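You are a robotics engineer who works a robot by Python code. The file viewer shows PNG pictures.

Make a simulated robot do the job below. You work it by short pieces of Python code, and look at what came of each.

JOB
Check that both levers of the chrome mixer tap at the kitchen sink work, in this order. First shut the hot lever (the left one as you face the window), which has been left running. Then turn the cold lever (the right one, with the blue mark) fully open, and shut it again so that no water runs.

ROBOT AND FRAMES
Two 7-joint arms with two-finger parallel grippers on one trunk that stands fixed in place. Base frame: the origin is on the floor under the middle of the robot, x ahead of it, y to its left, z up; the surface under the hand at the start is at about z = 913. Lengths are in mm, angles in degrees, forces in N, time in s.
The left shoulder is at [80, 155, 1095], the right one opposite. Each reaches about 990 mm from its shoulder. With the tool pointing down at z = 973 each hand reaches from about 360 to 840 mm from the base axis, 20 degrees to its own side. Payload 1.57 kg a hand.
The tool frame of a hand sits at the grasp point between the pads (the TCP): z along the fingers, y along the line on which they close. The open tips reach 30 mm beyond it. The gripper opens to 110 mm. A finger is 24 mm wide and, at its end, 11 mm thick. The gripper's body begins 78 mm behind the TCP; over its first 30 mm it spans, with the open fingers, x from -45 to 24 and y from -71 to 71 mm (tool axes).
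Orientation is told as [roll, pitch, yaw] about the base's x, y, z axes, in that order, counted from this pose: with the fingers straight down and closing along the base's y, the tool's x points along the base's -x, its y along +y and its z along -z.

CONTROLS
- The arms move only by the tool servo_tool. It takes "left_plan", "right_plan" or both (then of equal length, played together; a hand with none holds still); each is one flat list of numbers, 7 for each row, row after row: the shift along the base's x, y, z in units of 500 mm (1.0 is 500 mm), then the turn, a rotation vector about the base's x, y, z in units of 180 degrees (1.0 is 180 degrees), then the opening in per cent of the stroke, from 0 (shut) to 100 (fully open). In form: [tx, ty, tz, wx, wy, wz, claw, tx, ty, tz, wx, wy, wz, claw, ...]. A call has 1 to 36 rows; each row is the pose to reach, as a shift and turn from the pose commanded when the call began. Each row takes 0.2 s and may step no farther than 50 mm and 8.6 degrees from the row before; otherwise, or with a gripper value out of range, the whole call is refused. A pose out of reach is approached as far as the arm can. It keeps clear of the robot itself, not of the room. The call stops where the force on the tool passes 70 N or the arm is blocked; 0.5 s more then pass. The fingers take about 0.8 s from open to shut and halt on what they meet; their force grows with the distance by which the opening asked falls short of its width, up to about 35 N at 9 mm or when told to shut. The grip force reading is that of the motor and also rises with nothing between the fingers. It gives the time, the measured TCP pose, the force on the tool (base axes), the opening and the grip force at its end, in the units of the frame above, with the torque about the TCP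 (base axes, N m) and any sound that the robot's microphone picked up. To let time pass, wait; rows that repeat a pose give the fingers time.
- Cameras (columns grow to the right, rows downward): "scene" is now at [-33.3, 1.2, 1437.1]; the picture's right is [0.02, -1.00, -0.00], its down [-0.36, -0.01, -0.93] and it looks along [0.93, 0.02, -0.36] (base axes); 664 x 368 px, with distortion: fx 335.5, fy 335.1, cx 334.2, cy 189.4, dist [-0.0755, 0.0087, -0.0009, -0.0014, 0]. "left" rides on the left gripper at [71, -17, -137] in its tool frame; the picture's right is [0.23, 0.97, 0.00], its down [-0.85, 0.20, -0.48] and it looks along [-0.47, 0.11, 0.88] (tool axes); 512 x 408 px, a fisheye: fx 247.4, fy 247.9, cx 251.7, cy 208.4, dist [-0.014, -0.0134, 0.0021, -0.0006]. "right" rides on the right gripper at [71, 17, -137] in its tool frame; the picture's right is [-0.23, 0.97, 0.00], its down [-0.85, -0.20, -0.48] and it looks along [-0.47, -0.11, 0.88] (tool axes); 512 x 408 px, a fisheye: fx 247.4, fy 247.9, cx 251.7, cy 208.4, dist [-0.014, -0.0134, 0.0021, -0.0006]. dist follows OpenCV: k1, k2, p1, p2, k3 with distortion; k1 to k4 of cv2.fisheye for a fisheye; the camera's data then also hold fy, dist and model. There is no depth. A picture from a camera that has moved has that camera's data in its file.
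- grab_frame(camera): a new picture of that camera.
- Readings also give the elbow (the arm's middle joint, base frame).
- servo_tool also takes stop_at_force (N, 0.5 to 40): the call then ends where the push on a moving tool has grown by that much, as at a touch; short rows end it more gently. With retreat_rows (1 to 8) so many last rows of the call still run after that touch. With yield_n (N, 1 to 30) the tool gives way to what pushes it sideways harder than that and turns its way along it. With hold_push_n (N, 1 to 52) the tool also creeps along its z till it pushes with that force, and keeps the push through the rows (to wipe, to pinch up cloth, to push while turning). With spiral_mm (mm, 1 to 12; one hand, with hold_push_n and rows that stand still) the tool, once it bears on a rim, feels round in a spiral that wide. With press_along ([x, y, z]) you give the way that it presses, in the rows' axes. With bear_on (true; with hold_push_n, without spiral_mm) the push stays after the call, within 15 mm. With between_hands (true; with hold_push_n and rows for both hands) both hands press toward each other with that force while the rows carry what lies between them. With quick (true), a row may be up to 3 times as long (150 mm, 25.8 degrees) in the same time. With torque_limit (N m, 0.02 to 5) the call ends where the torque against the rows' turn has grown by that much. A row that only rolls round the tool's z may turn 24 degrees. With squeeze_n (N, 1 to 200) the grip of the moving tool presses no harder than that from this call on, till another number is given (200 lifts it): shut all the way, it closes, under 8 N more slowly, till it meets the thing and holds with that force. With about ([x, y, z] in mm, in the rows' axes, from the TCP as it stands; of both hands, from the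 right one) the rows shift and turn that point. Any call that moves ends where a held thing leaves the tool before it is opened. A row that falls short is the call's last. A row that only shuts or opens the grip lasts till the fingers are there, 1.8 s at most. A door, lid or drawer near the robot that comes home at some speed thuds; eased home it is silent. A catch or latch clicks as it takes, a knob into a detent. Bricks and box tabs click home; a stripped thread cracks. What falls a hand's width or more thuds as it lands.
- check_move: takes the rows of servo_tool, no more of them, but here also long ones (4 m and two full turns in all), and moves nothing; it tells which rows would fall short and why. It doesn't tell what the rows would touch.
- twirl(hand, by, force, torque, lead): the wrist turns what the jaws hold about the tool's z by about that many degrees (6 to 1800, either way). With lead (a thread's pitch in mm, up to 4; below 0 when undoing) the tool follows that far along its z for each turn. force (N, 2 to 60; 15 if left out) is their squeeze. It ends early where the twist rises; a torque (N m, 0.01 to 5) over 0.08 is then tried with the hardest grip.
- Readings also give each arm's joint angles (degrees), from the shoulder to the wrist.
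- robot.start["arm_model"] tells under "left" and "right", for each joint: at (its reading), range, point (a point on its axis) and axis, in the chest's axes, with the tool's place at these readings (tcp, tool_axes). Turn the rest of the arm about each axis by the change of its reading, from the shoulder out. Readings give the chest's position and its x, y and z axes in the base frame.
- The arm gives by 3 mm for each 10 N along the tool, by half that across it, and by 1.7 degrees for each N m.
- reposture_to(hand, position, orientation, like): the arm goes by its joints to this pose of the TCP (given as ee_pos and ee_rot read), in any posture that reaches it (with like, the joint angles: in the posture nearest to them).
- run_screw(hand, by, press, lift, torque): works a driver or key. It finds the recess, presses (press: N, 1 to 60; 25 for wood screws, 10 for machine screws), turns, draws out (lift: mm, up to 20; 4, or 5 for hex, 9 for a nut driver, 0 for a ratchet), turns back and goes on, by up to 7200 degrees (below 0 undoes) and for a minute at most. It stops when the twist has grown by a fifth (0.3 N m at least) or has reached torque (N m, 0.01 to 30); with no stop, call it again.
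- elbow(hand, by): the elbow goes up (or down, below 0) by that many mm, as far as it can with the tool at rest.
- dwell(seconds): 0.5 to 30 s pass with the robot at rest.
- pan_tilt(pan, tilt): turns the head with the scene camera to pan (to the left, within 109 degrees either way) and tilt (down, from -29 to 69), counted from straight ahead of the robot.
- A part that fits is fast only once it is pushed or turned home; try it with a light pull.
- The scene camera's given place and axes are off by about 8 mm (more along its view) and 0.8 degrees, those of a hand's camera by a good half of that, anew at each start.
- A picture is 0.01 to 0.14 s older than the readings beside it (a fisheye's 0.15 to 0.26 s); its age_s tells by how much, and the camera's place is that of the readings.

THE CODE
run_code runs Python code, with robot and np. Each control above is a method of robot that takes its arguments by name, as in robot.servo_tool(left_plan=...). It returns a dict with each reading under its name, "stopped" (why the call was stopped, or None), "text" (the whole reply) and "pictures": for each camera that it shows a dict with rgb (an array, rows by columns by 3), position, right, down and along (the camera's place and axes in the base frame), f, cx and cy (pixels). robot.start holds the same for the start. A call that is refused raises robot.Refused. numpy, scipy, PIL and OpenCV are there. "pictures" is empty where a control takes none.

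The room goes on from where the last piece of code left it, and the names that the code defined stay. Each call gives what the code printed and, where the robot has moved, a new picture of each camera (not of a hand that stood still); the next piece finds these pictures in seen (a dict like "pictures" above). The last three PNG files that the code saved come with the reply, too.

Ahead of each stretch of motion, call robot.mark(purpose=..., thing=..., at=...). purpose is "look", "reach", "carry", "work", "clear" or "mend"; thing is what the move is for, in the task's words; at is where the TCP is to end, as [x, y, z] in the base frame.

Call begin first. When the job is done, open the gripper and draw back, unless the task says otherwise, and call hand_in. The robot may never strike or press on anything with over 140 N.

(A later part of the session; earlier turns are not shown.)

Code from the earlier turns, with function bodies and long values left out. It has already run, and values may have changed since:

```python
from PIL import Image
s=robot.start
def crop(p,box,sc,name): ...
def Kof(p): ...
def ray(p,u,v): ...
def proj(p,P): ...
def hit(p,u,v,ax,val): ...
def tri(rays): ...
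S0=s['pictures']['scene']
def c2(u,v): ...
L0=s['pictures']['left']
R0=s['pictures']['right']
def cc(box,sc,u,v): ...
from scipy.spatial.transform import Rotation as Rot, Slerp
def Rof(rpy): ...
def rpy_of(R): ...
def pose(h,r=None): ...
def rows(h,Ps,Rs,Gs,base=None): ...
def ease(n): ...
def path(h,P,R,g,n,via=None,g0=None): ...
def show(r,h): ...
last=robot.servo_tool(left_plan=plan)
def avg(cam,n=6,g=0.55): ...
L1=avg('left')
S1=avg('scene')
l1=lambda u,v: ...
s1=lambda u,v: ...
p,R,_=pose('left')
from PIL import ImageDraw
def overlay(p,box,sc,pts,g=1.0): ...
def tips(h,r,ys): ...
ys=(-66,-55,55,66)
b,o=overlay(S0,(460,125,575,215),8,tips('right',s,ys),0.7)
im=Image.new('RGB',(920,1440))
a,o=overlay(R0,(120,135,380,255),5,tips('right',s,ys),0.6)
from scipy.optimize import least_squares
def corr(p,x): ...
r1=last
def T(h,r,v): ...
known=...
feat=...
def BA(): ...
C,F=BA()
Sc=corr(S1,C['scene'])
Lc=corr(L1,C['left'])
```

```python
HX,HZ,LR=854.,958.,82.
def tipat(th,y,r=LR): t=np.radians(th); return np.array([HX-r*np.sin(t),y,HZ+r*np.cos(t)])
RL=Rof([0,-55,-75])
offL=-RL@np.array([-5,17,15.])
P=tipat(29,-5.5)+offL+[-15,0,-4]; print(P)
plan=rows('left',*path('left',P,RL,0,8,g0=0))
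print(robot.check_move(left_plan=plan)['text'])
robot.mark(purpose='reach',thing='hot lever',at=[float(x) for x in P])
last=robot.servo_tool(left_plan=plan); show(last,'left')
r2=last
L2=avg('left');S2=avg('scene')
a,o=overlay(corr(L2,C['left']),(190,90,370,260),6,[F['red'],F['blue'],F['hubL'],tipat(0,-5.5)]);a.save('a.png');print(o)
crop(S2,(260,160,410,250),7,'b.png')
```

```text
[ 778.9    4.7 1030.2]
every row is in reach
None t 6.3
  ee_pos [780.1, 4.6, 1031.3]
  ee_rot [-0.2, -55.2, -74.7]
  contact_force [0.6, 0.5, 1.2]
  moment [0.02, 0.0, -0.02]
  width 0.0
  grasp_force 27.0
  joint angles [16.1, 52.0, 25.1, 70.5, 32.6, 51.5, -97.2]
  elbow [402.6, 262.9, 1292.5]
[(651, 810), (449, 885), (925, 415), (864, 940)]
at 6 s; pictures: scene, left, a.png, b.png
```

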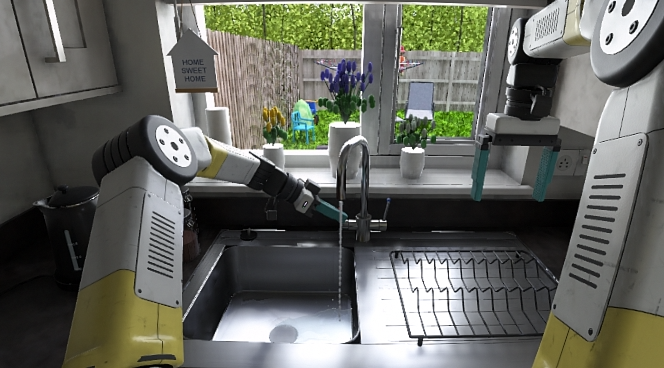

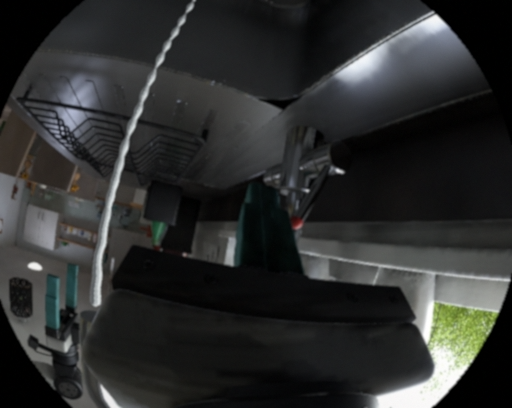

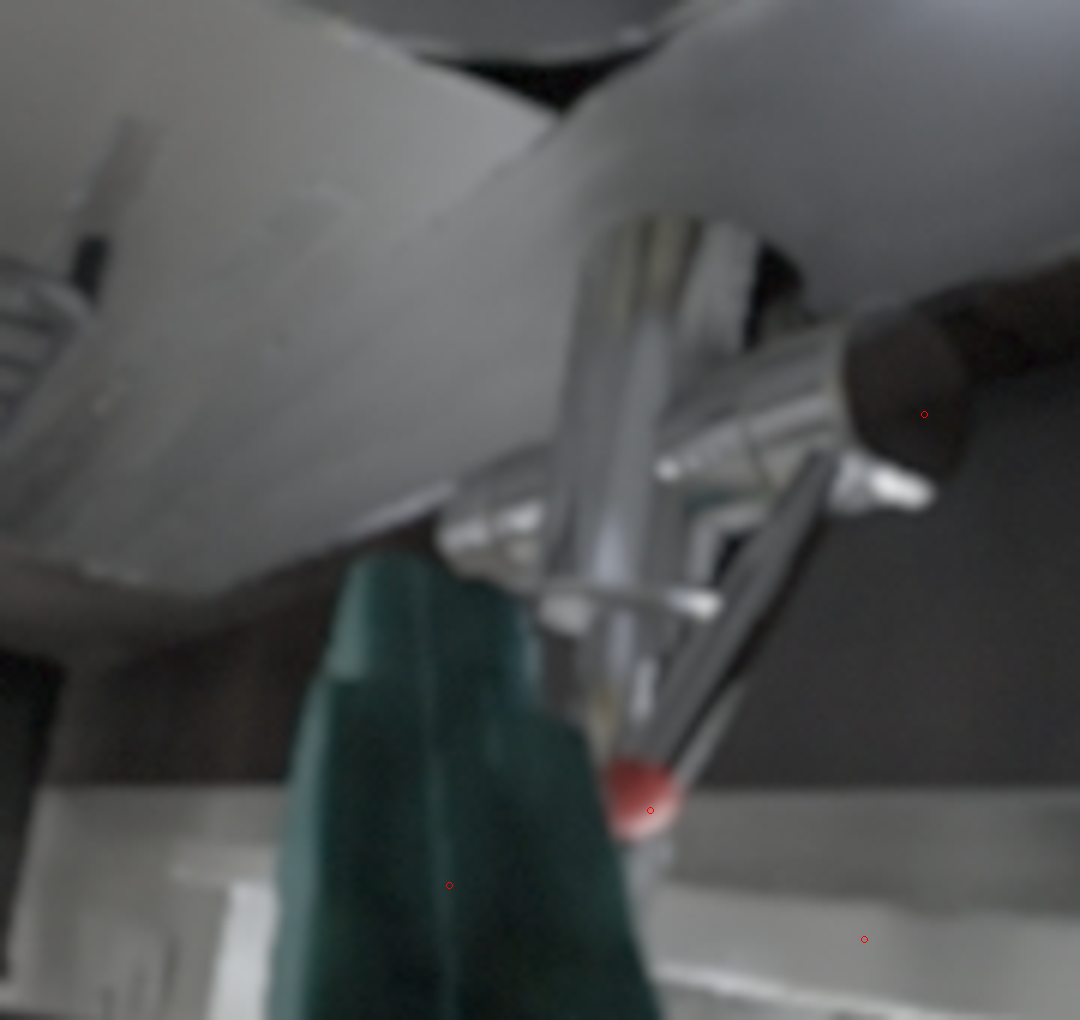

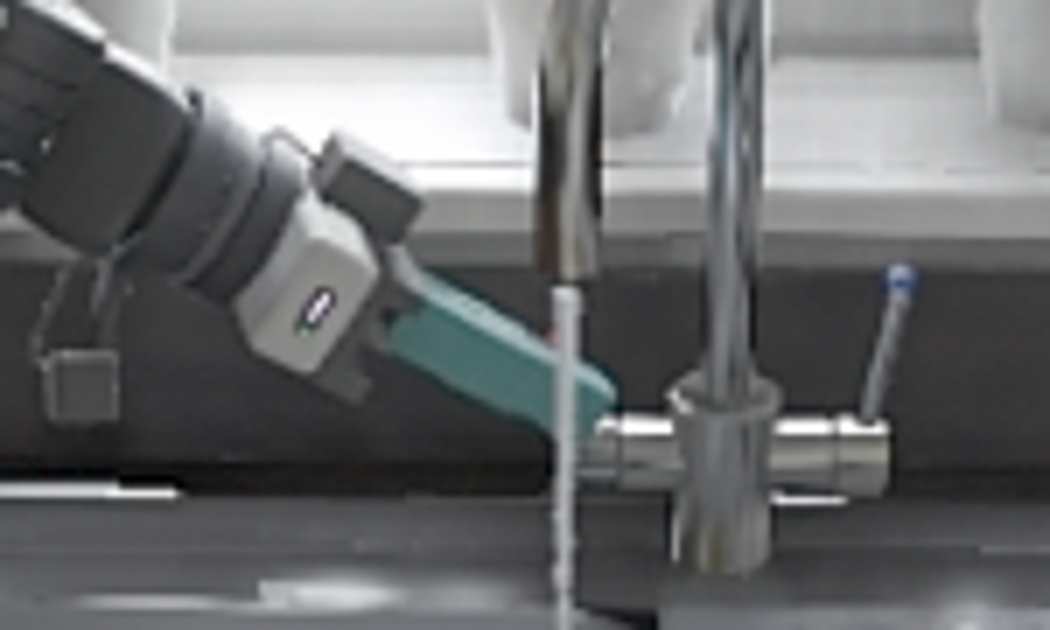

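```python
feat['red'].append(('left',L2,cc((190,90),6,638,798)))
feat['hubL'].append(('left',L2,cc((190,90),6,907,398)))
C,F=BA()
p0,_,_=pose('left')
c=tipat(29,-5.5)+offL
Ps=[p0+(c-p0)*t for t in (0.25,0.6,1)]+[tipat(th,-5.5)+offL for th in (26,23,20,17,14,11,8.5,6.5,5,4,3,2,1,0,-1,-2,-3,-4)]
robot.mark(purpose='work',thing='hot lever',at=[float(x) for x in tipat(0,-5.5)+offL])
last=robot.servo_tool(left_plan=rows('left',Ps,[RL]*len(Ps),[0]*len(Ps)),stop_at_force=9); show(last,'left'); print(last['text'])
r3=last
L3=avg('left');S3=avg('scene')
a,o=overlay(corr(L3,C['left']),(170,90,350,260),6,[F['hubL'],tipat(0,-5.5)]);a.save('a.png');print(o)
crop(S3,(260,160,410,250),7,'b.png')
```

```text
cost 19.5182209637075 max 1.8969657613046205
{'scene': array([-1.2,  1.6, 11.8, -1.2,  0.5, -0.2]), 'left': array([-4.8, -5.1, -9.5,  0.7, -0.3,  0.1]), 'right': array([ 6.9,  0.6, 17.1,  0. , -0. ,  0.2])}
blue [ 853.7 -146.4 1038.8] [2.1 2.2 1.6]
red [ 813.4   -5.5 1028.1] [1.5 2.  0.8]
spout [ 678.7   -6.5 1116.2] [1.  1.5 0.8]
hubL [856.6 -12.2 956.3] [2.4 2.4 1.7]
top [848.  -75.  987.8] [2.3 2.4 1.7]
None t 10.8
  ee_pos [838.0, 4.9, 1045.1]
  ee_rot [-0.7, -55.2, -74.6]
  contact_force [-8.3, -1.6, 1.7]
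  moment [-0.07, 0.09, -0.1]
  width 0.0
  grasp_force 27.0
  joint angles [10.4, 61.7, 21.9, 46.6, 28.8, 63.0, -89.0]
  elbow [436.5, 232.5, 1238.8]
time_s: 10.8
left_ee_pos: [838.0, 4.9, 1045.1]
left_ee_rot: [-0.7, -55.2, -74.6]
left_contact_force: [-8.3, -1.6, 1.7]
left_moment: [-0.07, 0.09, -0.1]
left_width: 0.0
left_grasp_force: 27.0
left_joint angles: [10.4, 61.7, 21.9, 46.6, 28.8, 63.0, -89.0]
left_elbow: [436.5, 232.5, 1238.8]
right_ee_pos: [544.8, -317.1, 1211.8]
right_ee_rot: [0.1, 0.1, 0.1]
right_contact_force: [0.9, 0.0, 0.1]
right_moment: [0.0, 0.01, 0.0]
right_width: 110.1
right_grasp_force: 0.1
right_joint angles: [11.5, 12.3, -1.2, 82.6, -8.7, 83.1, -11.8]
right_elbow: [199.0, -240.0, 1459.3]
left joints allow a turn about the tool's z of: [90.0, -270.0]
chest position: [83.2, -0.6, 1093.6]
chest axes: [[1.0, 0.0, -0.0031], [0.0, 1.0, 0.0003], [0.0031, -0.0003, 1.0]]
head pan, tilt: [0.9, 21.1]
[(731, 187), (639, 761)]
at 11 s; pictures: scene, left, a.png, b.png
```

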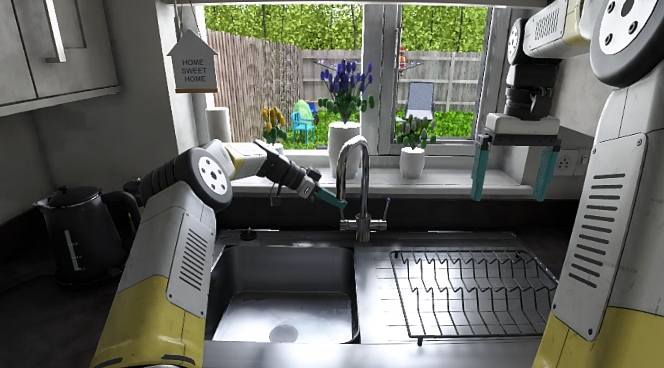

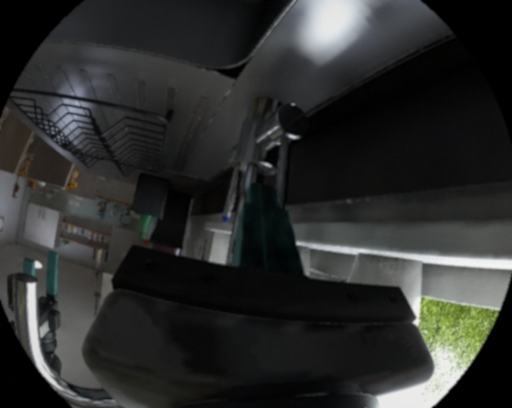

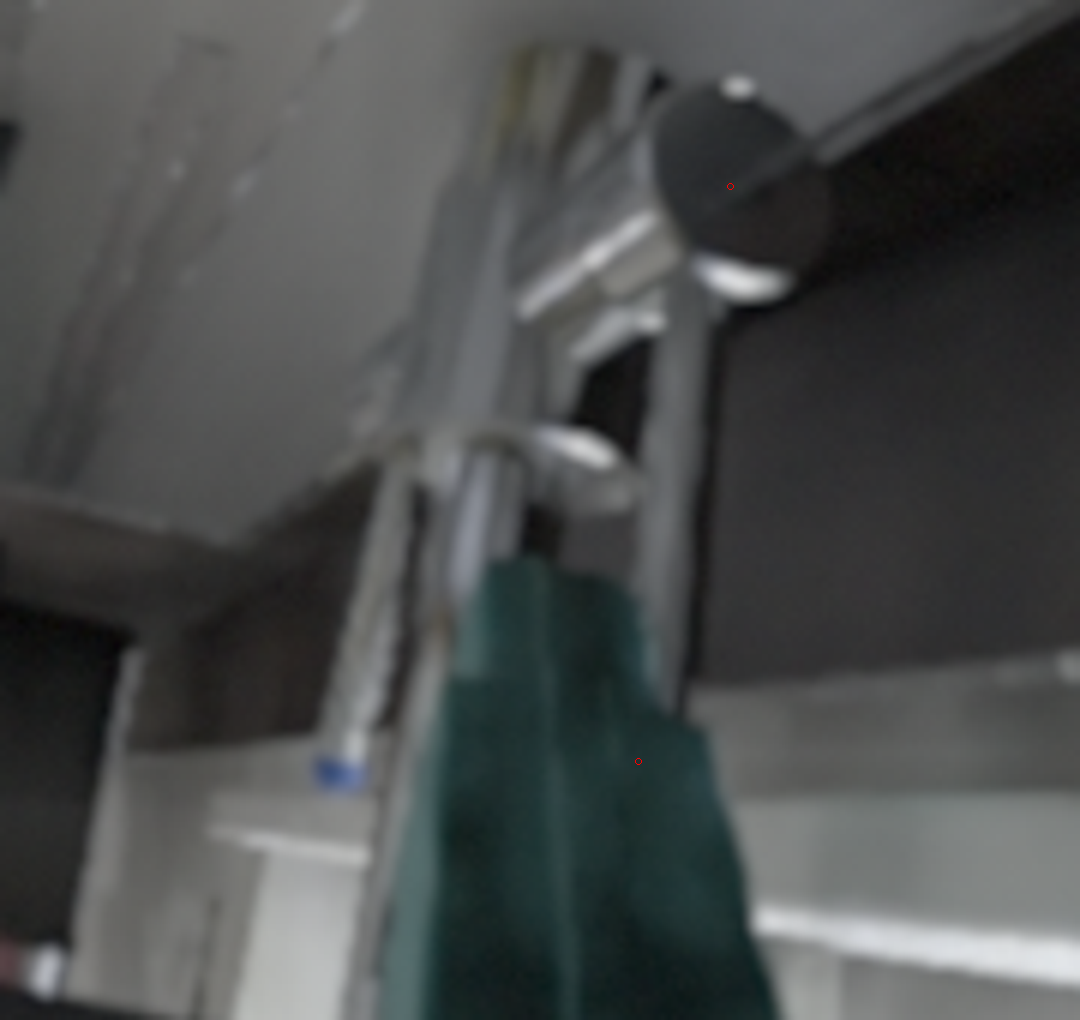

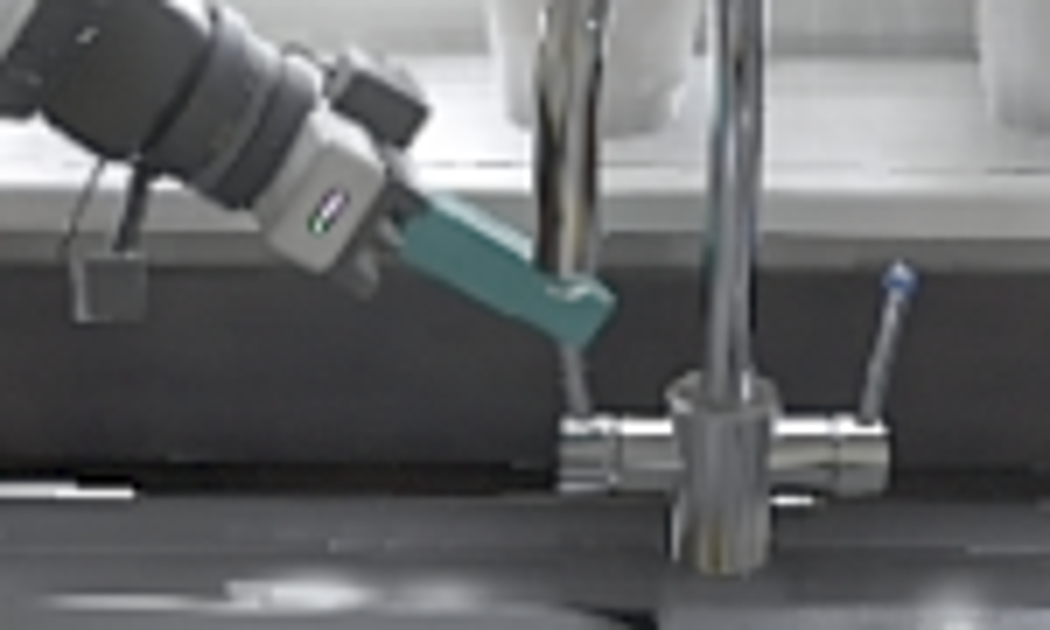

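```python
feat['blue'].append(('left',L3,cc((170,90),6,340,773)))
feat['hubL'].append(('left',L3,cc((170,90),6,742,191)))
feat['hubL'][0]=('scene',S3,cc((260,160),7,560,456))
C,F=BA()
Lc=corr(L3,C['left']);Sc=corr(S3,C['scene'])
print('hot root',hit(Lc,*cc((170,90),6,690,340),1,-15.5),'hot upper',hit(Lc,*cc((170,90),6,674,560),1,-10))
print('cold root',hit(Lc,*cc((170,90),6,405,480),1,-137),'cold upper',hit(Lc,*cc((170,90),6,350,720),1,-145))
for n,(u,v) in dict(hubR=(889,458),hubL=(560,456),blue=(900,279),rootR=(869,420),rootL=(580,414)).items(): print(n,hit(Sc,*cc((260,160),7,u,v),0,855))
```

```text
cost 23.191109169692567 max 1.8956151042211222
{'scene': array([-3. ,  2.2, 12.2, -1.1,  0.7, -0.2]), 'left': array([ -5.5,  -5.6, -11.2,   0.5,  -0.1,   0.1]), 'right': array([ 6.9,  0.6, 17.1,  0. , -0. ,  0.1])}
blue [ 856.  -147.4 1039.1] [1.2 2.  1.1]
red [ 814.    -5.9 1028. ] [1.5 2.  0.8]
spout [ 678.1   -6.7 1116.5] [1.  1.5 0.8]
hubL [857.8 -11.6 956. ] [1.4 1.9 1.3]
top [849.4 -75.8 987.4] [2.3 2.4 1.7]
hot root [856.  -15.5 979.7] hot upper [ 856.4  -10.  1012.7]
cold root [ 854.3 -137.   976.4] cold upper [ 855.6 -145.  1028.2]
hubR [ 855.  -148.   956.7]
hubL [855.   -8.6 956.3]
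blue [ 855.  -146.8 1039.9]
rootR [ 855.  -138.3  974.8]
rootL [855.  -16.7 976.4]
at 11 s; pictures: none, as the robot has not moved
```

```python
PLc=np.array([700,150,1105.])
Ps,Rs,Gs=path('left',PLc,Rof([0,-55,-62]),100,11,via=[765,45,1060],g0=0)
Gs=[0,0,0,0,15,35,55,75,90,100,100]
plan=rows('left',Ps,Rs,Gs); print(robot.check_move(left_plan=plan)['text'])
robot.mark(purpose='clear',thing='hot lever',at=[float(x) for x in PLc])
last=robot.servo_tool(left_plan=plan); show(last,'left')
r4=last
L4=avg('left');S4=avg('scene')
crop(L4,(140,80,330,230),6,'a.png')
crop(S4,(325,185,445,275),9,'b.png')
```

```text
every row is in reach
None t 13.5
  ee_pos [702.2, 150.1, 1101.3]
  ee_rot [1.0, -54.8, -63.0]
  contact_force [-0.8, 0.0, -0.1]
  moment [-0.03, -0.01, 0.0]
  width 110.2
  grasp_force 0.0
  joint angles [34.0, 31.6, 26.5, 92.0, 41.6, 49.4, -102.8]
  elbow [288.4, 321.4, 1387.2]
at 13 s; pictures: scene, left, a.png, b.png
```

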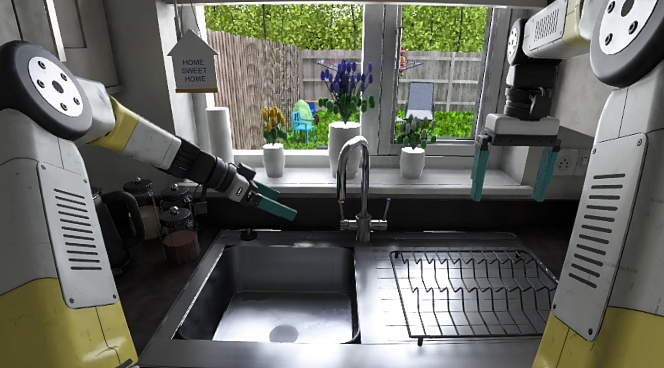

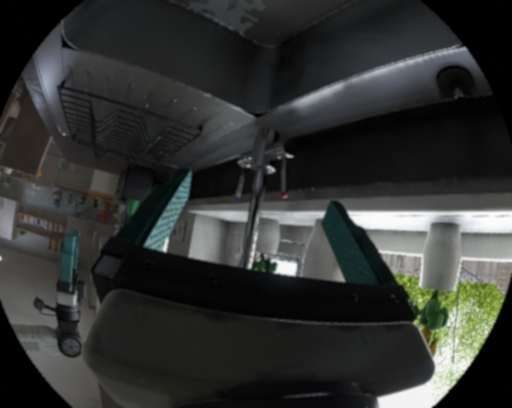

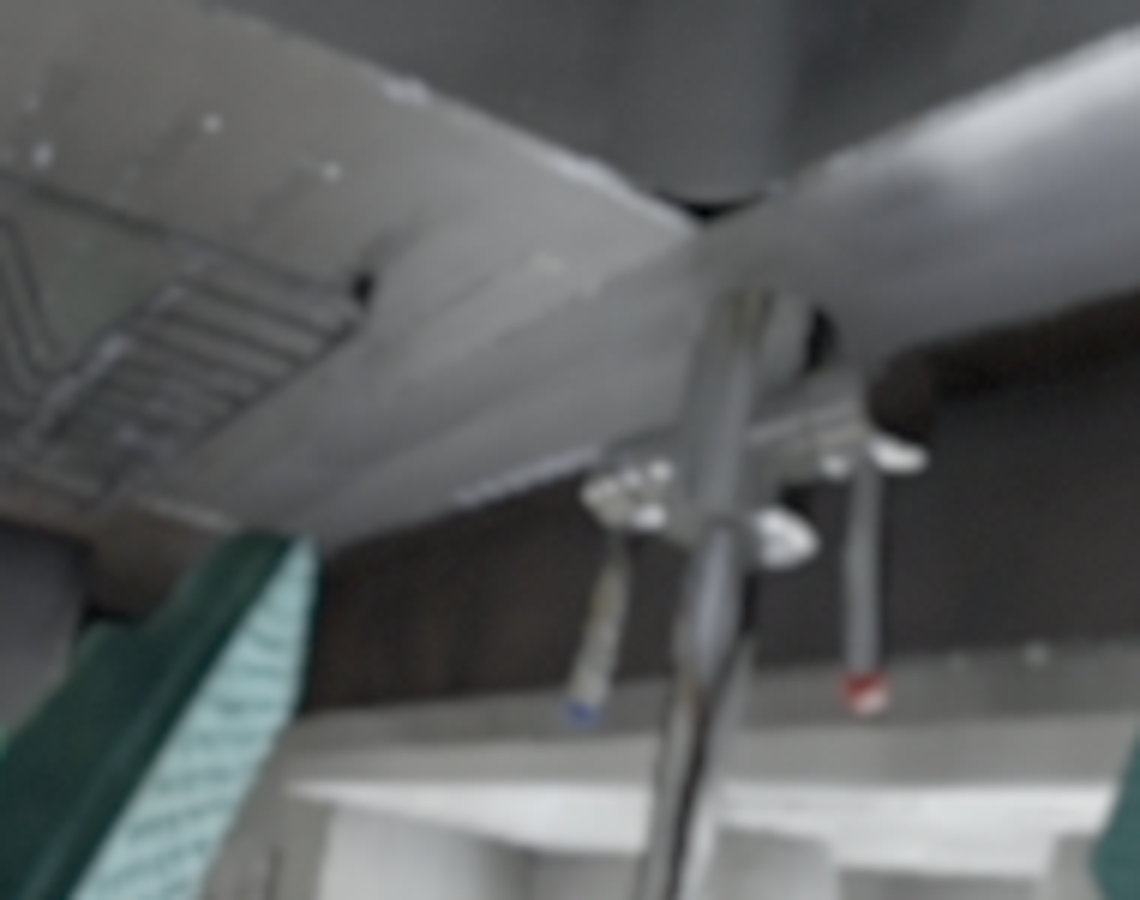

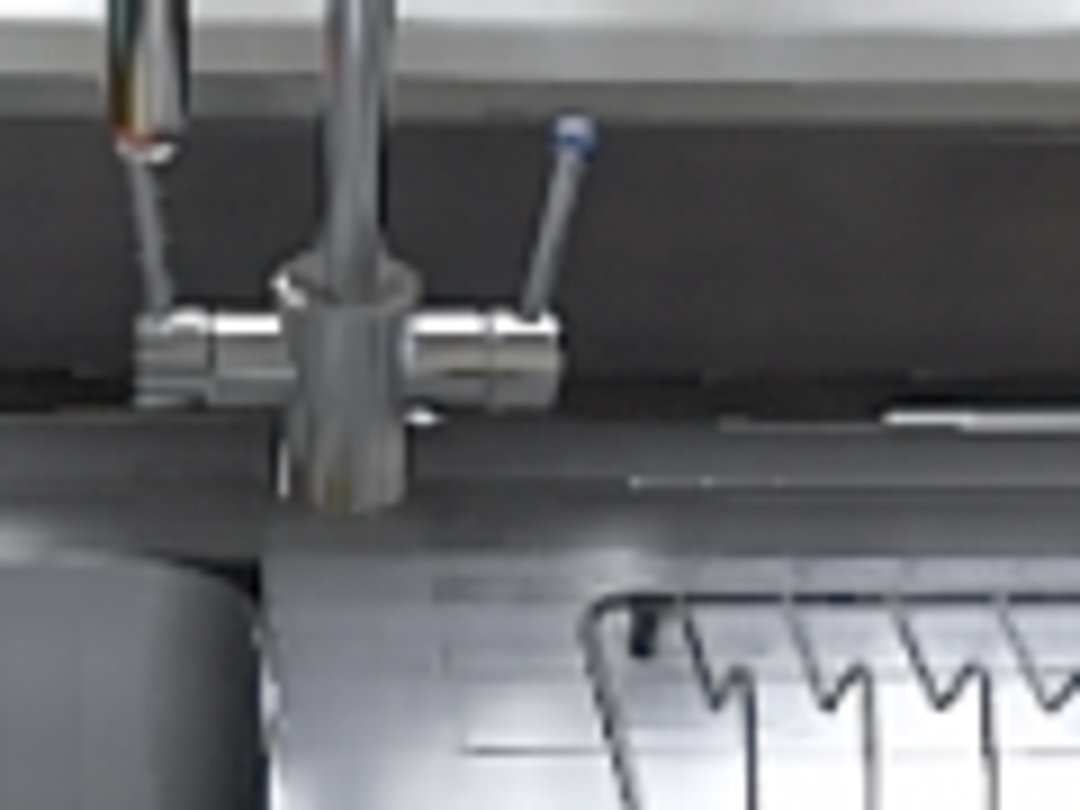

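```python
Lc=corr(L4,C['left']);Sc=corr(S4,C['scene'])
print('red now',hit(Lc,*cc((140,80),6,865,693),1,-6),'blue',hit(Lc,*cc((140,80),6,583,712),1,-147))
print('foot',tri([ray(Lc,*cc((140,80),6,365,275)),ray(Sc,*cc((325,185),9,641,655))]))
print('foot top',tri([ray(Lc,*cc((140,80),6,358,308)),ray(Sc,*cc((325,185),9,646,612))]))
print('far wire',hit(Sc,*cc((325,185),9,650,600),2,927),'left wire',hit(Sc,*cc((325,185),9,590,640),2,927))
RR=Rof([0,-45,0])
G=np.array([856,-146.5,1034.]); tcpG=G-10*RR[:,2]; preR=tcpG-70*RR[:,2]; print(tcpG,preR)
plan=rows('right',*path('right',preR,RR,42,14,via=[690,-165,1190]))
print(robot.check_move(right_plan=plan)['text'])
HX,HZ=856.,956.5
print(robot.check_move(right_plan=rows('right',[preR]+[tipat(t,-146.5,77.5)-10*RR[:,2] for t in (0,30,60,95)],[RR]*5,[42]*5))['text'])
```

```text
red now [ 855.4   -6.  1039.5] blue [ 854.5 -147.  1038.9]
foot (array([ 746.7, -160.9,  914.2]), [np.float64(1.158944345250719), np.float64(1.1589443452507595)])
foot top (array([ 748. , -161.3,  927.4]), [np.float64(2.2792228016913736), np.float64(2.279222801691488)])
far wire [ 759.4 -164.9  927. ] left wire [ 737.5 -143.3  927. ]
[ 848.9 -146.5 1041.1] [ 799.4 -146.5 1090.6]
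every row is in reach
every row is in reach
at 13 s; pictures: scene
```

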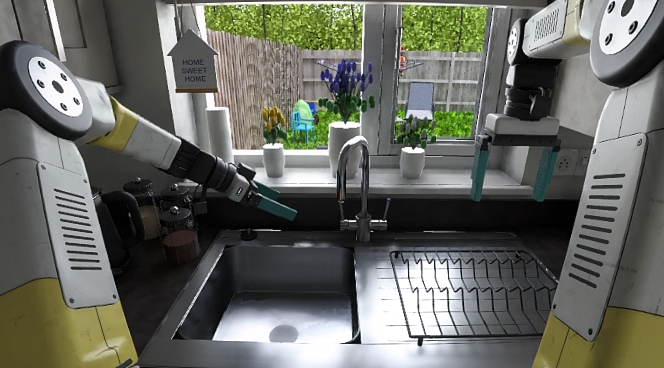

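```python
robot.mark(purpose='reach',thing='cold lever',at=[float(x) for x in preR])
last=robot.servo_tool(right_plan=plan); show(last,'right')
r5=last
R5=avg('right');S5=avg('scene')
a,o=overlay(corr(R5,C['right']),(150,80,350,250),6,[F['blue'],F['top'],[856,-138,974],[855.4,-6,1039.5]]+tips('right',r5,(-r5['right_width']/2,r5['right_width']/2)));a.save('a.png');print(o)
a,o=overlay(corr(S5,C['scene']),(325,125,465,245),7,tips('right',r5,(-r5['right_width']/2,r5['right_width']/2)));a.save('b.png');print(o)
```

```text
None t 17.4
  ee_pos [796.5, -147.2, 1092.2]
  ee_rot [-0.3, -45.2, 0.0]
  contact_force [1.0, -1.3, 0.6]
  moment [-0.01, -0.02, 0.01]
  width 45.8
  grasp_force 0.1
  joint angles [-9.8, 29.8, -8.4, 93.0, -24.0, 13.5, 21.6]
  elbow [303.5, -173.7, 1419.4]
[(569, 527), (961, 130), (567, 169), (1469, 361), (321, 587), (727, 494), (383, 773), (769, 691)]
[(529, 519), (411, 518), (525, 462), (408, 461)]
at 17 s; pictures: scene, right, a.png, b.png
```

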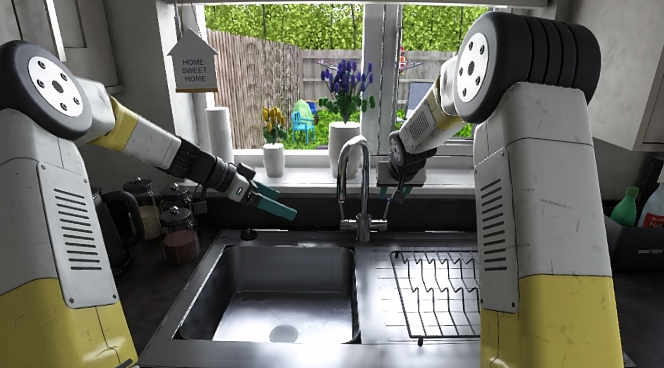

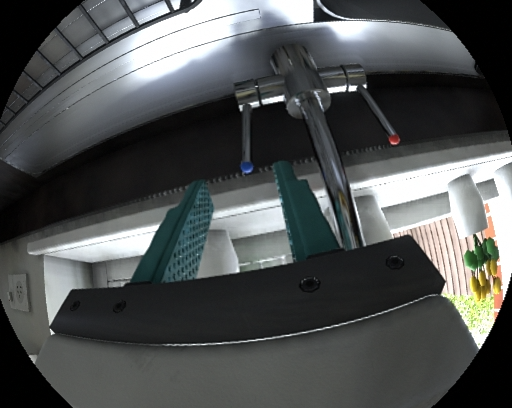

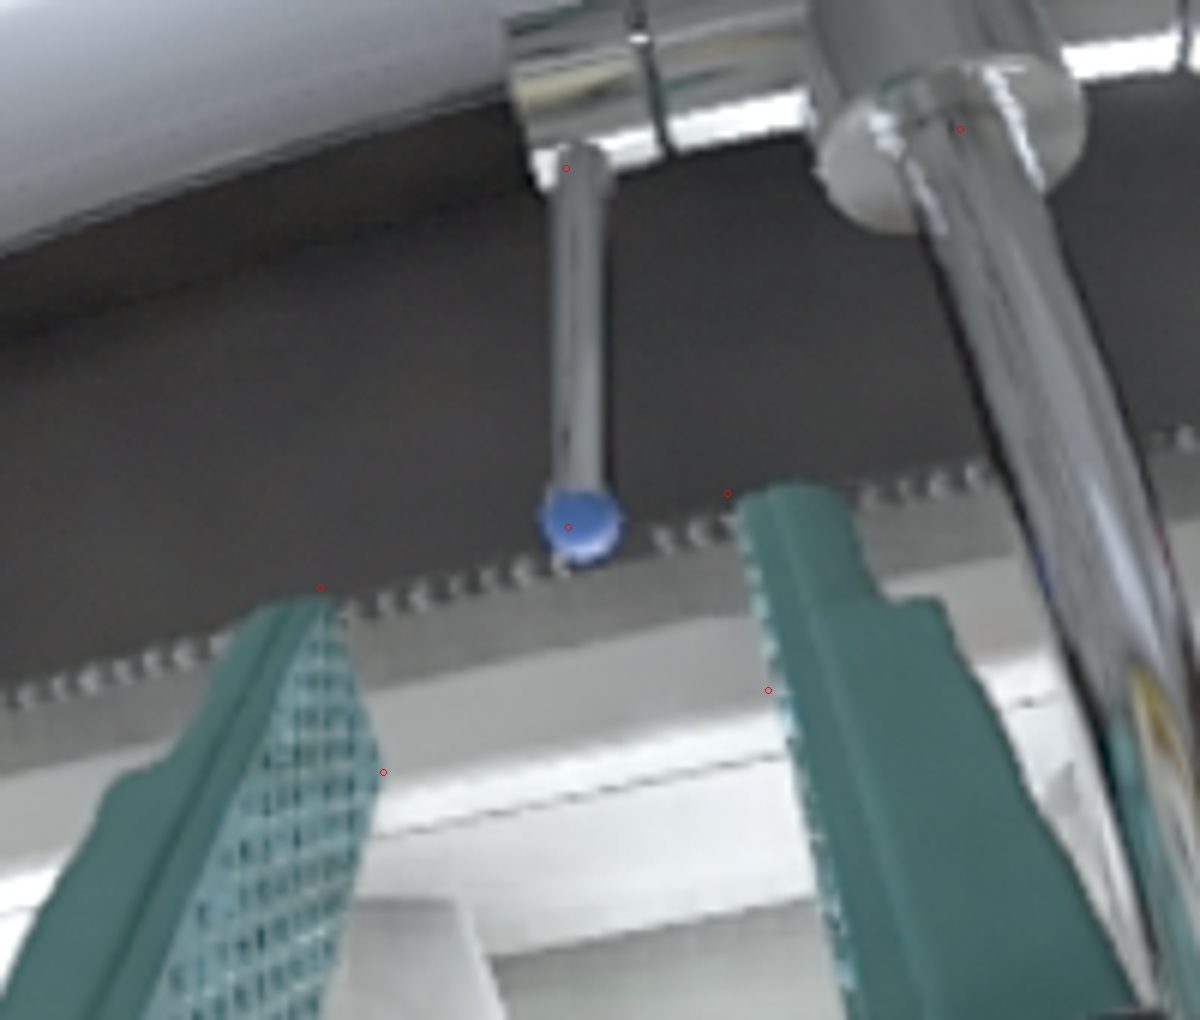

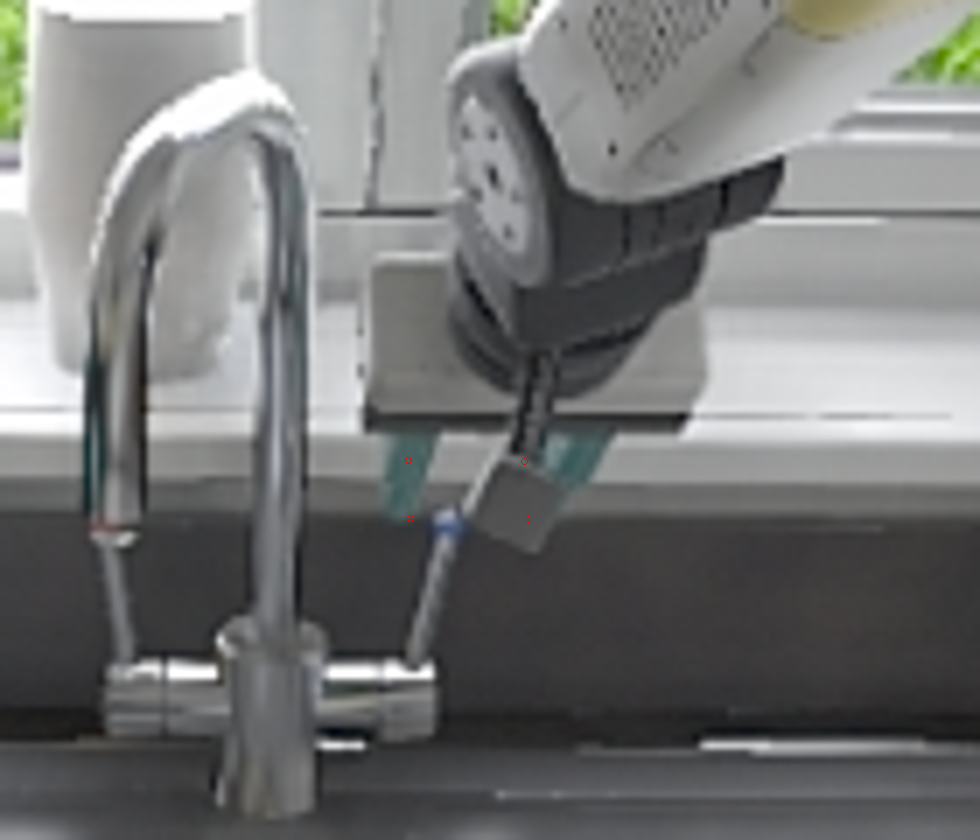

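```python
w=r5['right_width']/2
known+=[('right',R5,T('right',r5,(12,-w,30)),cc((150,80),6,330,592)),('right',R5,T('right',r5,(12,w,30)),cc((150,80),6,735,492)),('right',R5,T('right',r5,(-12,-w,30)),cc((150,80),6,387,762))]
feat['blue'].append(('right',R5,cc((150,80),6,582,525)))
C,F=BA()
HX,HZ=856.,956.5
GY=F['blue'][1]+1.0; GR=76.
tcpG=tipat(0.5,GY,GR)-10*RR[:,2]; print(tcpG)
Ps,Rs,Gs=path('right',tcpG,RR,30,6,g0=42)
p0,R0m,_=pose('right'); base=((p0+preR)/2,R0m,0)
Ps+= [tcpG]; Rs=list(Rs)+[RR]; Gs+=[0]
robot.mark(purpose='reach',thing='cold lever',at=[float(x) for x in tcpG])
last=robot.servo_tool(right_plan=rows('right',Ps,Rs,Gs,base),squeeze_n=16); show(last,'right')
r6=last
R6=avg('right');L6=avg('left')
crop(R6,(150,60,370,280),5,'a.png');crop(L6,(190,130,310,250),8,'b.png')
```

```text
cost 24.809702534076372 max 1.8543083389996746
{'scene': array([-2.4,  2.2, 12. , -1.1,  0.6, -0.2]), 'left': array([ -5.8,  -5.6, -11.3,   0.5,  -0. ,   0. ]), 'right': array([ 6.5,  0.7, 16.6,  0. , -0. ,  0.1])}
blue [ 855.7 -146.  1039.3] [1.1 0.7 0.8]
red [ 814.    -5.7 1028.1] [1.5 1.9 0.8]
spout [ 678.2   -6.6 1116.6] [1.  1.5 0.8]
hubL [857.6 -11.3 956.1] [1.4 1.8 1.2]
top [849.5 -75.6 987.5] [2.3 2.4 1.6]
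[ 848.3 -145.  1039.6]
None t 20.2
  ee_pos [846.4, -143.7, 1041.1]
  ee_rot [0.7, -44.8, -0.3]
  contact_force [3.0, 1.3, -0.6]
  moment [0.26, -0.03, 0.02]
  width 13.3
  grasp_force 14.8
  joint angles [-6.1, 39.8, -5.4, 83.7, -22.7, 12.6, 19.8]
  elbow [357.2, -172.8, 1372.3]
at 20 s; pictures: scene, right, a.png, b.png
```

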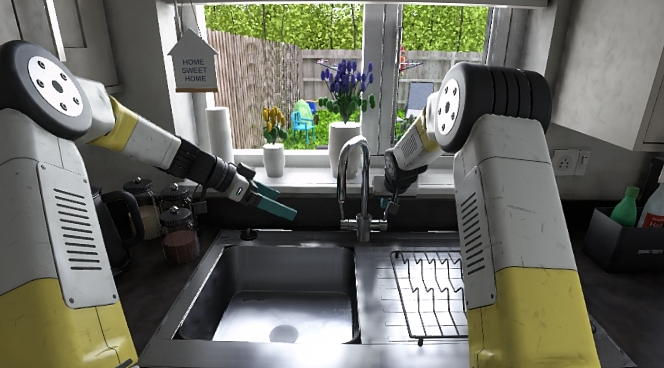

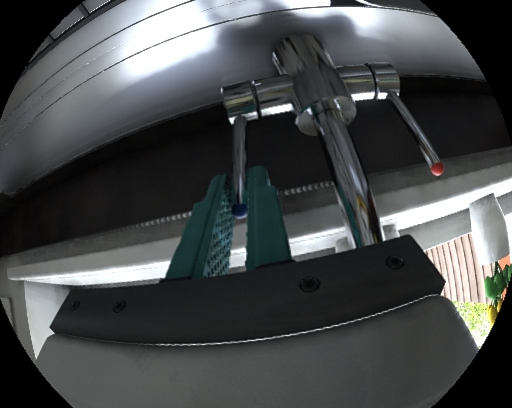

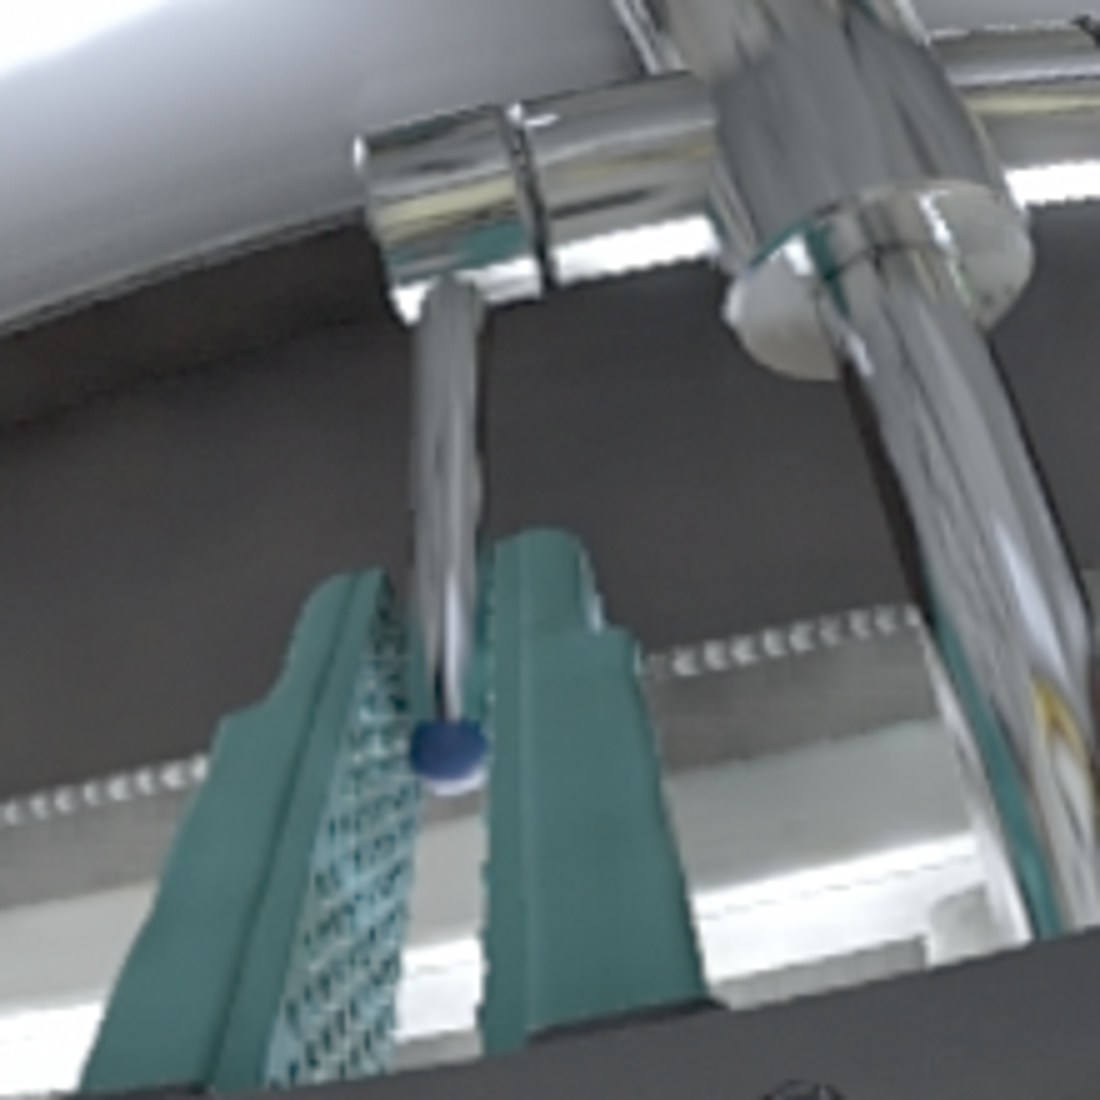

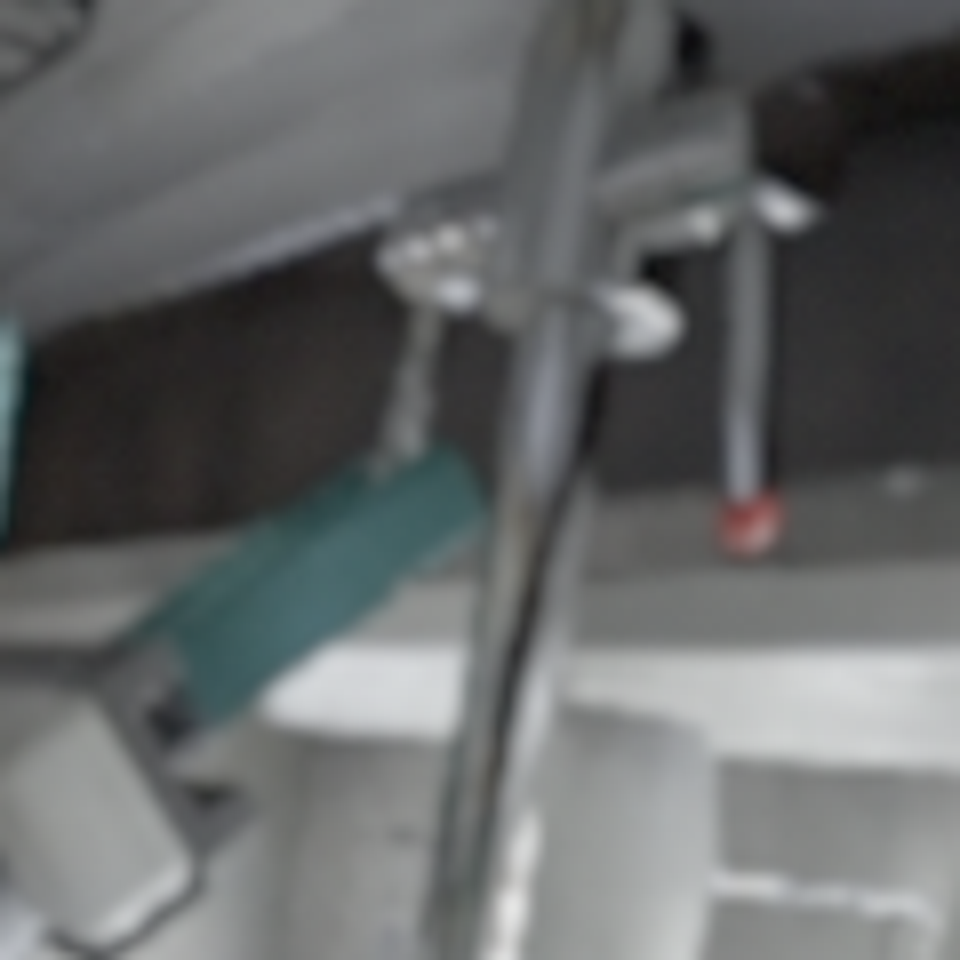

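```python
def arc_rows(th0,ths,r=78.,g=0):
    out=[]
    for i,t in enumerate(ths):
        d=tipat(t,0,r)-tipat(th0,0,r); out+=list(d/500)+[0,0,0,g]
    return [float(x) for x in out]
ths=[2,5]+list(np.arange(8.5,72,3.5))+[74,75]
p0,_,_=pose('right')
robot.mark(purpose='work',thing='cold lever',at=[float(x) for x in p0+tipat(90,0,78)-tipat(0,0,78)])
last=robot.servo_tool(right_plan=arc_rows(0,ths),stop_at_force=13); show(last,'right')
r7=last
R7=avg('right');L7=avg('left')
crop(R7,(150,100,370,320),5,'a.png');crop(L7,(180,100,300,220),8,'b.png')
```

```text
stopped in row 7 (right hand): the force on the tool changed by as much as was asked; the commanded pose now lies on the row's line, as far along as the tool got t 22.1
  ee_pos [826.7, -142.9, 1038.9]
  ee_rot [1.9, -44.7, -1.1]
  contact_force [-1.8, 0.5, 0.1]
  moment [0.47, 0.08, 0.19]
  width 13.3
  grasp_force 15.2
  joint angles [-6.5, 37.3, -6.1, 88.7, -22.6, 10.0, 20.4]
  elbow [349.7, -176.4, 1384.8]
at 27 s; pictures: scene, right, a.png, b.png
```

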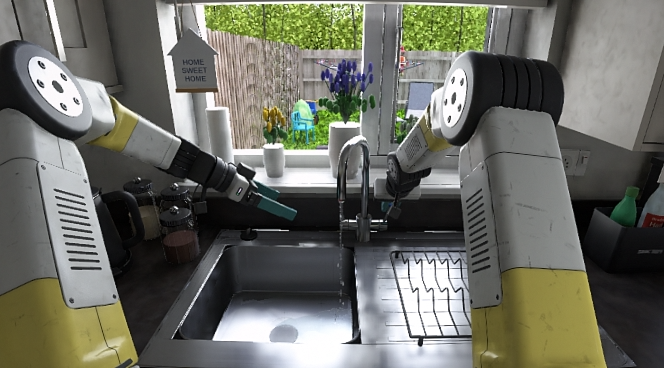

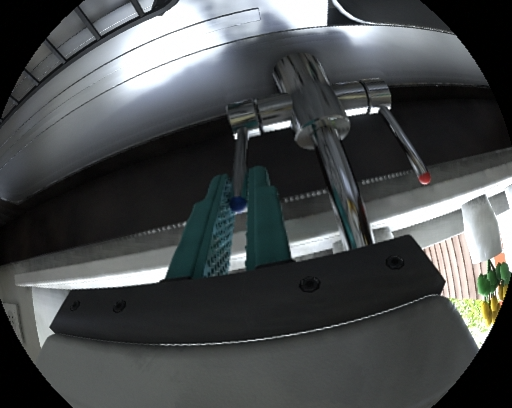

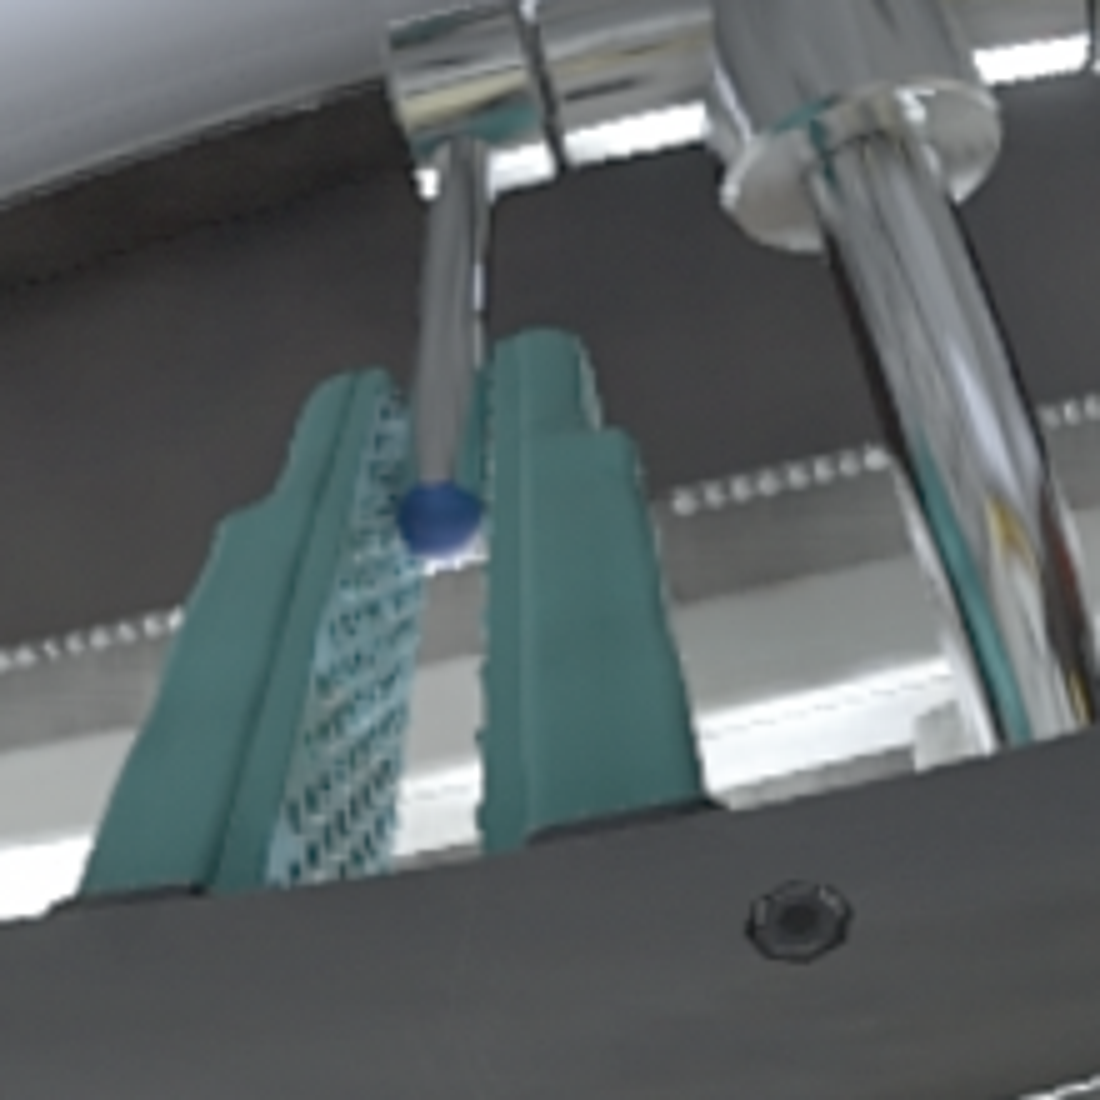

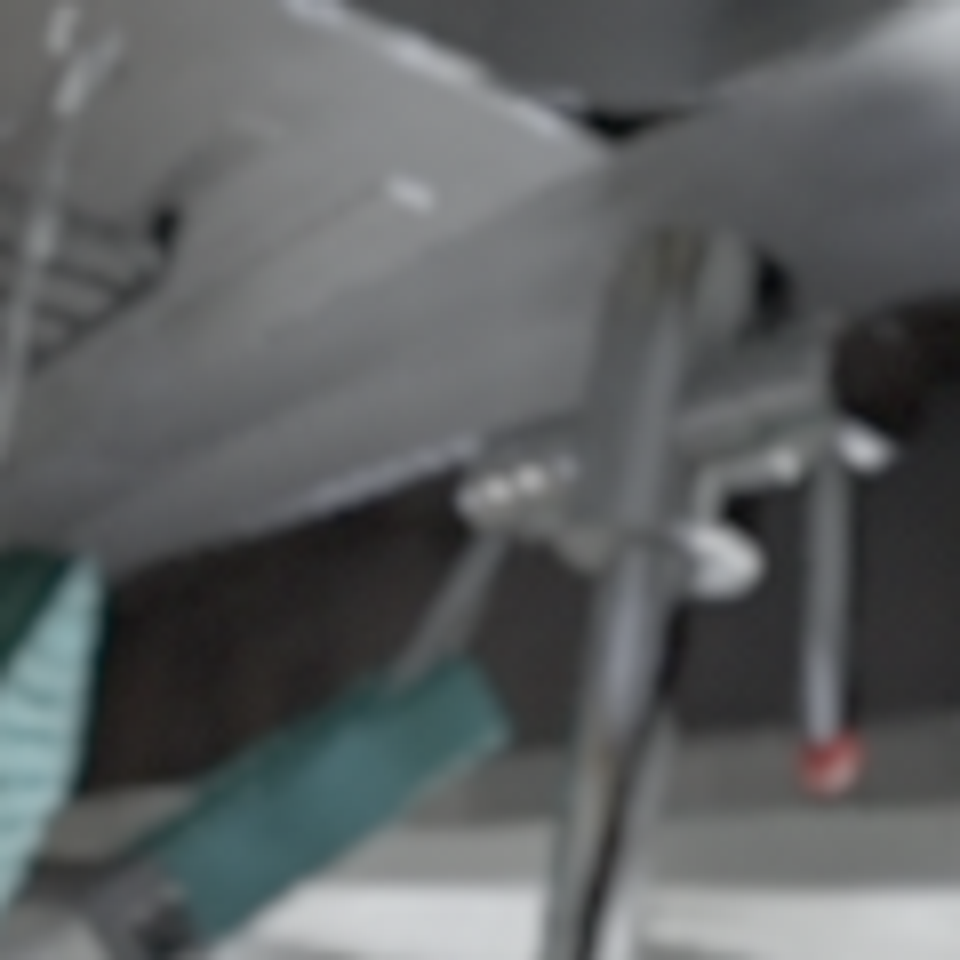

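```python
def lever(p,uv,r):
    pc=corr(p,C['right']); ths=np.arange(-10,110,0.1)
    Ps=np.array([tipat(t,-146,82.8) for t in ths]); e=np.linalg.norm(proj(pc,Ps)-uv,axis=1); i=e.argmin()
    pp,R,_=pose('right',r)
    print('angle %.1f err %.1f'%(ths[i],e[i]),'tip in tool',R.T@(Ps[i]-pp)); return ths[i]
lever(R5,cc((150,80),6,582,525),r5)
lever(R6,cc((150,60),5,447,755),r6)
lever(R7,cc((150,100),5,438,520),r7)
print(r7['text'])
```

```text
angle 0.1 err 0.1 tip in tool [-4.3  1.6 79.4]
angle -2.1 err 1.0 tip in tool [-7.7 -2.4 10.2]
angle 17.6 err 2.5 tip in tool [-0.6 -3.2  5.4]
time_s: 22.1
left_ee_pos: [702.9, 151.3, 1103.1]
left_ee_rot: [1.0, -54.9, -62.8]
left_contact_force: [0.4, 0.4, 0.0]
left_moment: [-0.01, -0.02, 0.0]
left_width: 110.2
left_grasp_force: 0.0
left_joint angles: [34.0, 31.6, 26.5, 92.0, 41.6, 49.4, -102.7]
left_elbow: [283.5, 320.3, 1388.2]
right_ee_pos: [826.7, -142.9, 1038.9]
right_ee_rot: [1.9, -44.7, -1.1]
right_contact_force: [-1.8, 0.5, 0.1]
right_moment: [0.47, 0.08, 0.19]
right_width: 13.3
right_grasp_force: 15.2
right_joint angles: [-6.5, 37.3, -6.1, 88.7, -22.6, 10.0, 20.4]
right_elbow: [349.7, -176.4, 1384.8]
right joints allow a turn about the tool's z of: [230.0, -230.0]
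chest position: [83.7, -0.3, 1094.8]
chest axes: [[1.0, -0.0001, -0.0036], [0.0001, 1.0, -0.0006], [0.0036, 0.0006, 1.0]]
head pan, tilt: [0.9, 21.1]
stopped in row 7 (right hand): the force on the tool changed by as much as was asked; the commanded pose now lies on the row's line, as far along as the tool got
at 27 s; pictures: none, as the robot has not moved
```

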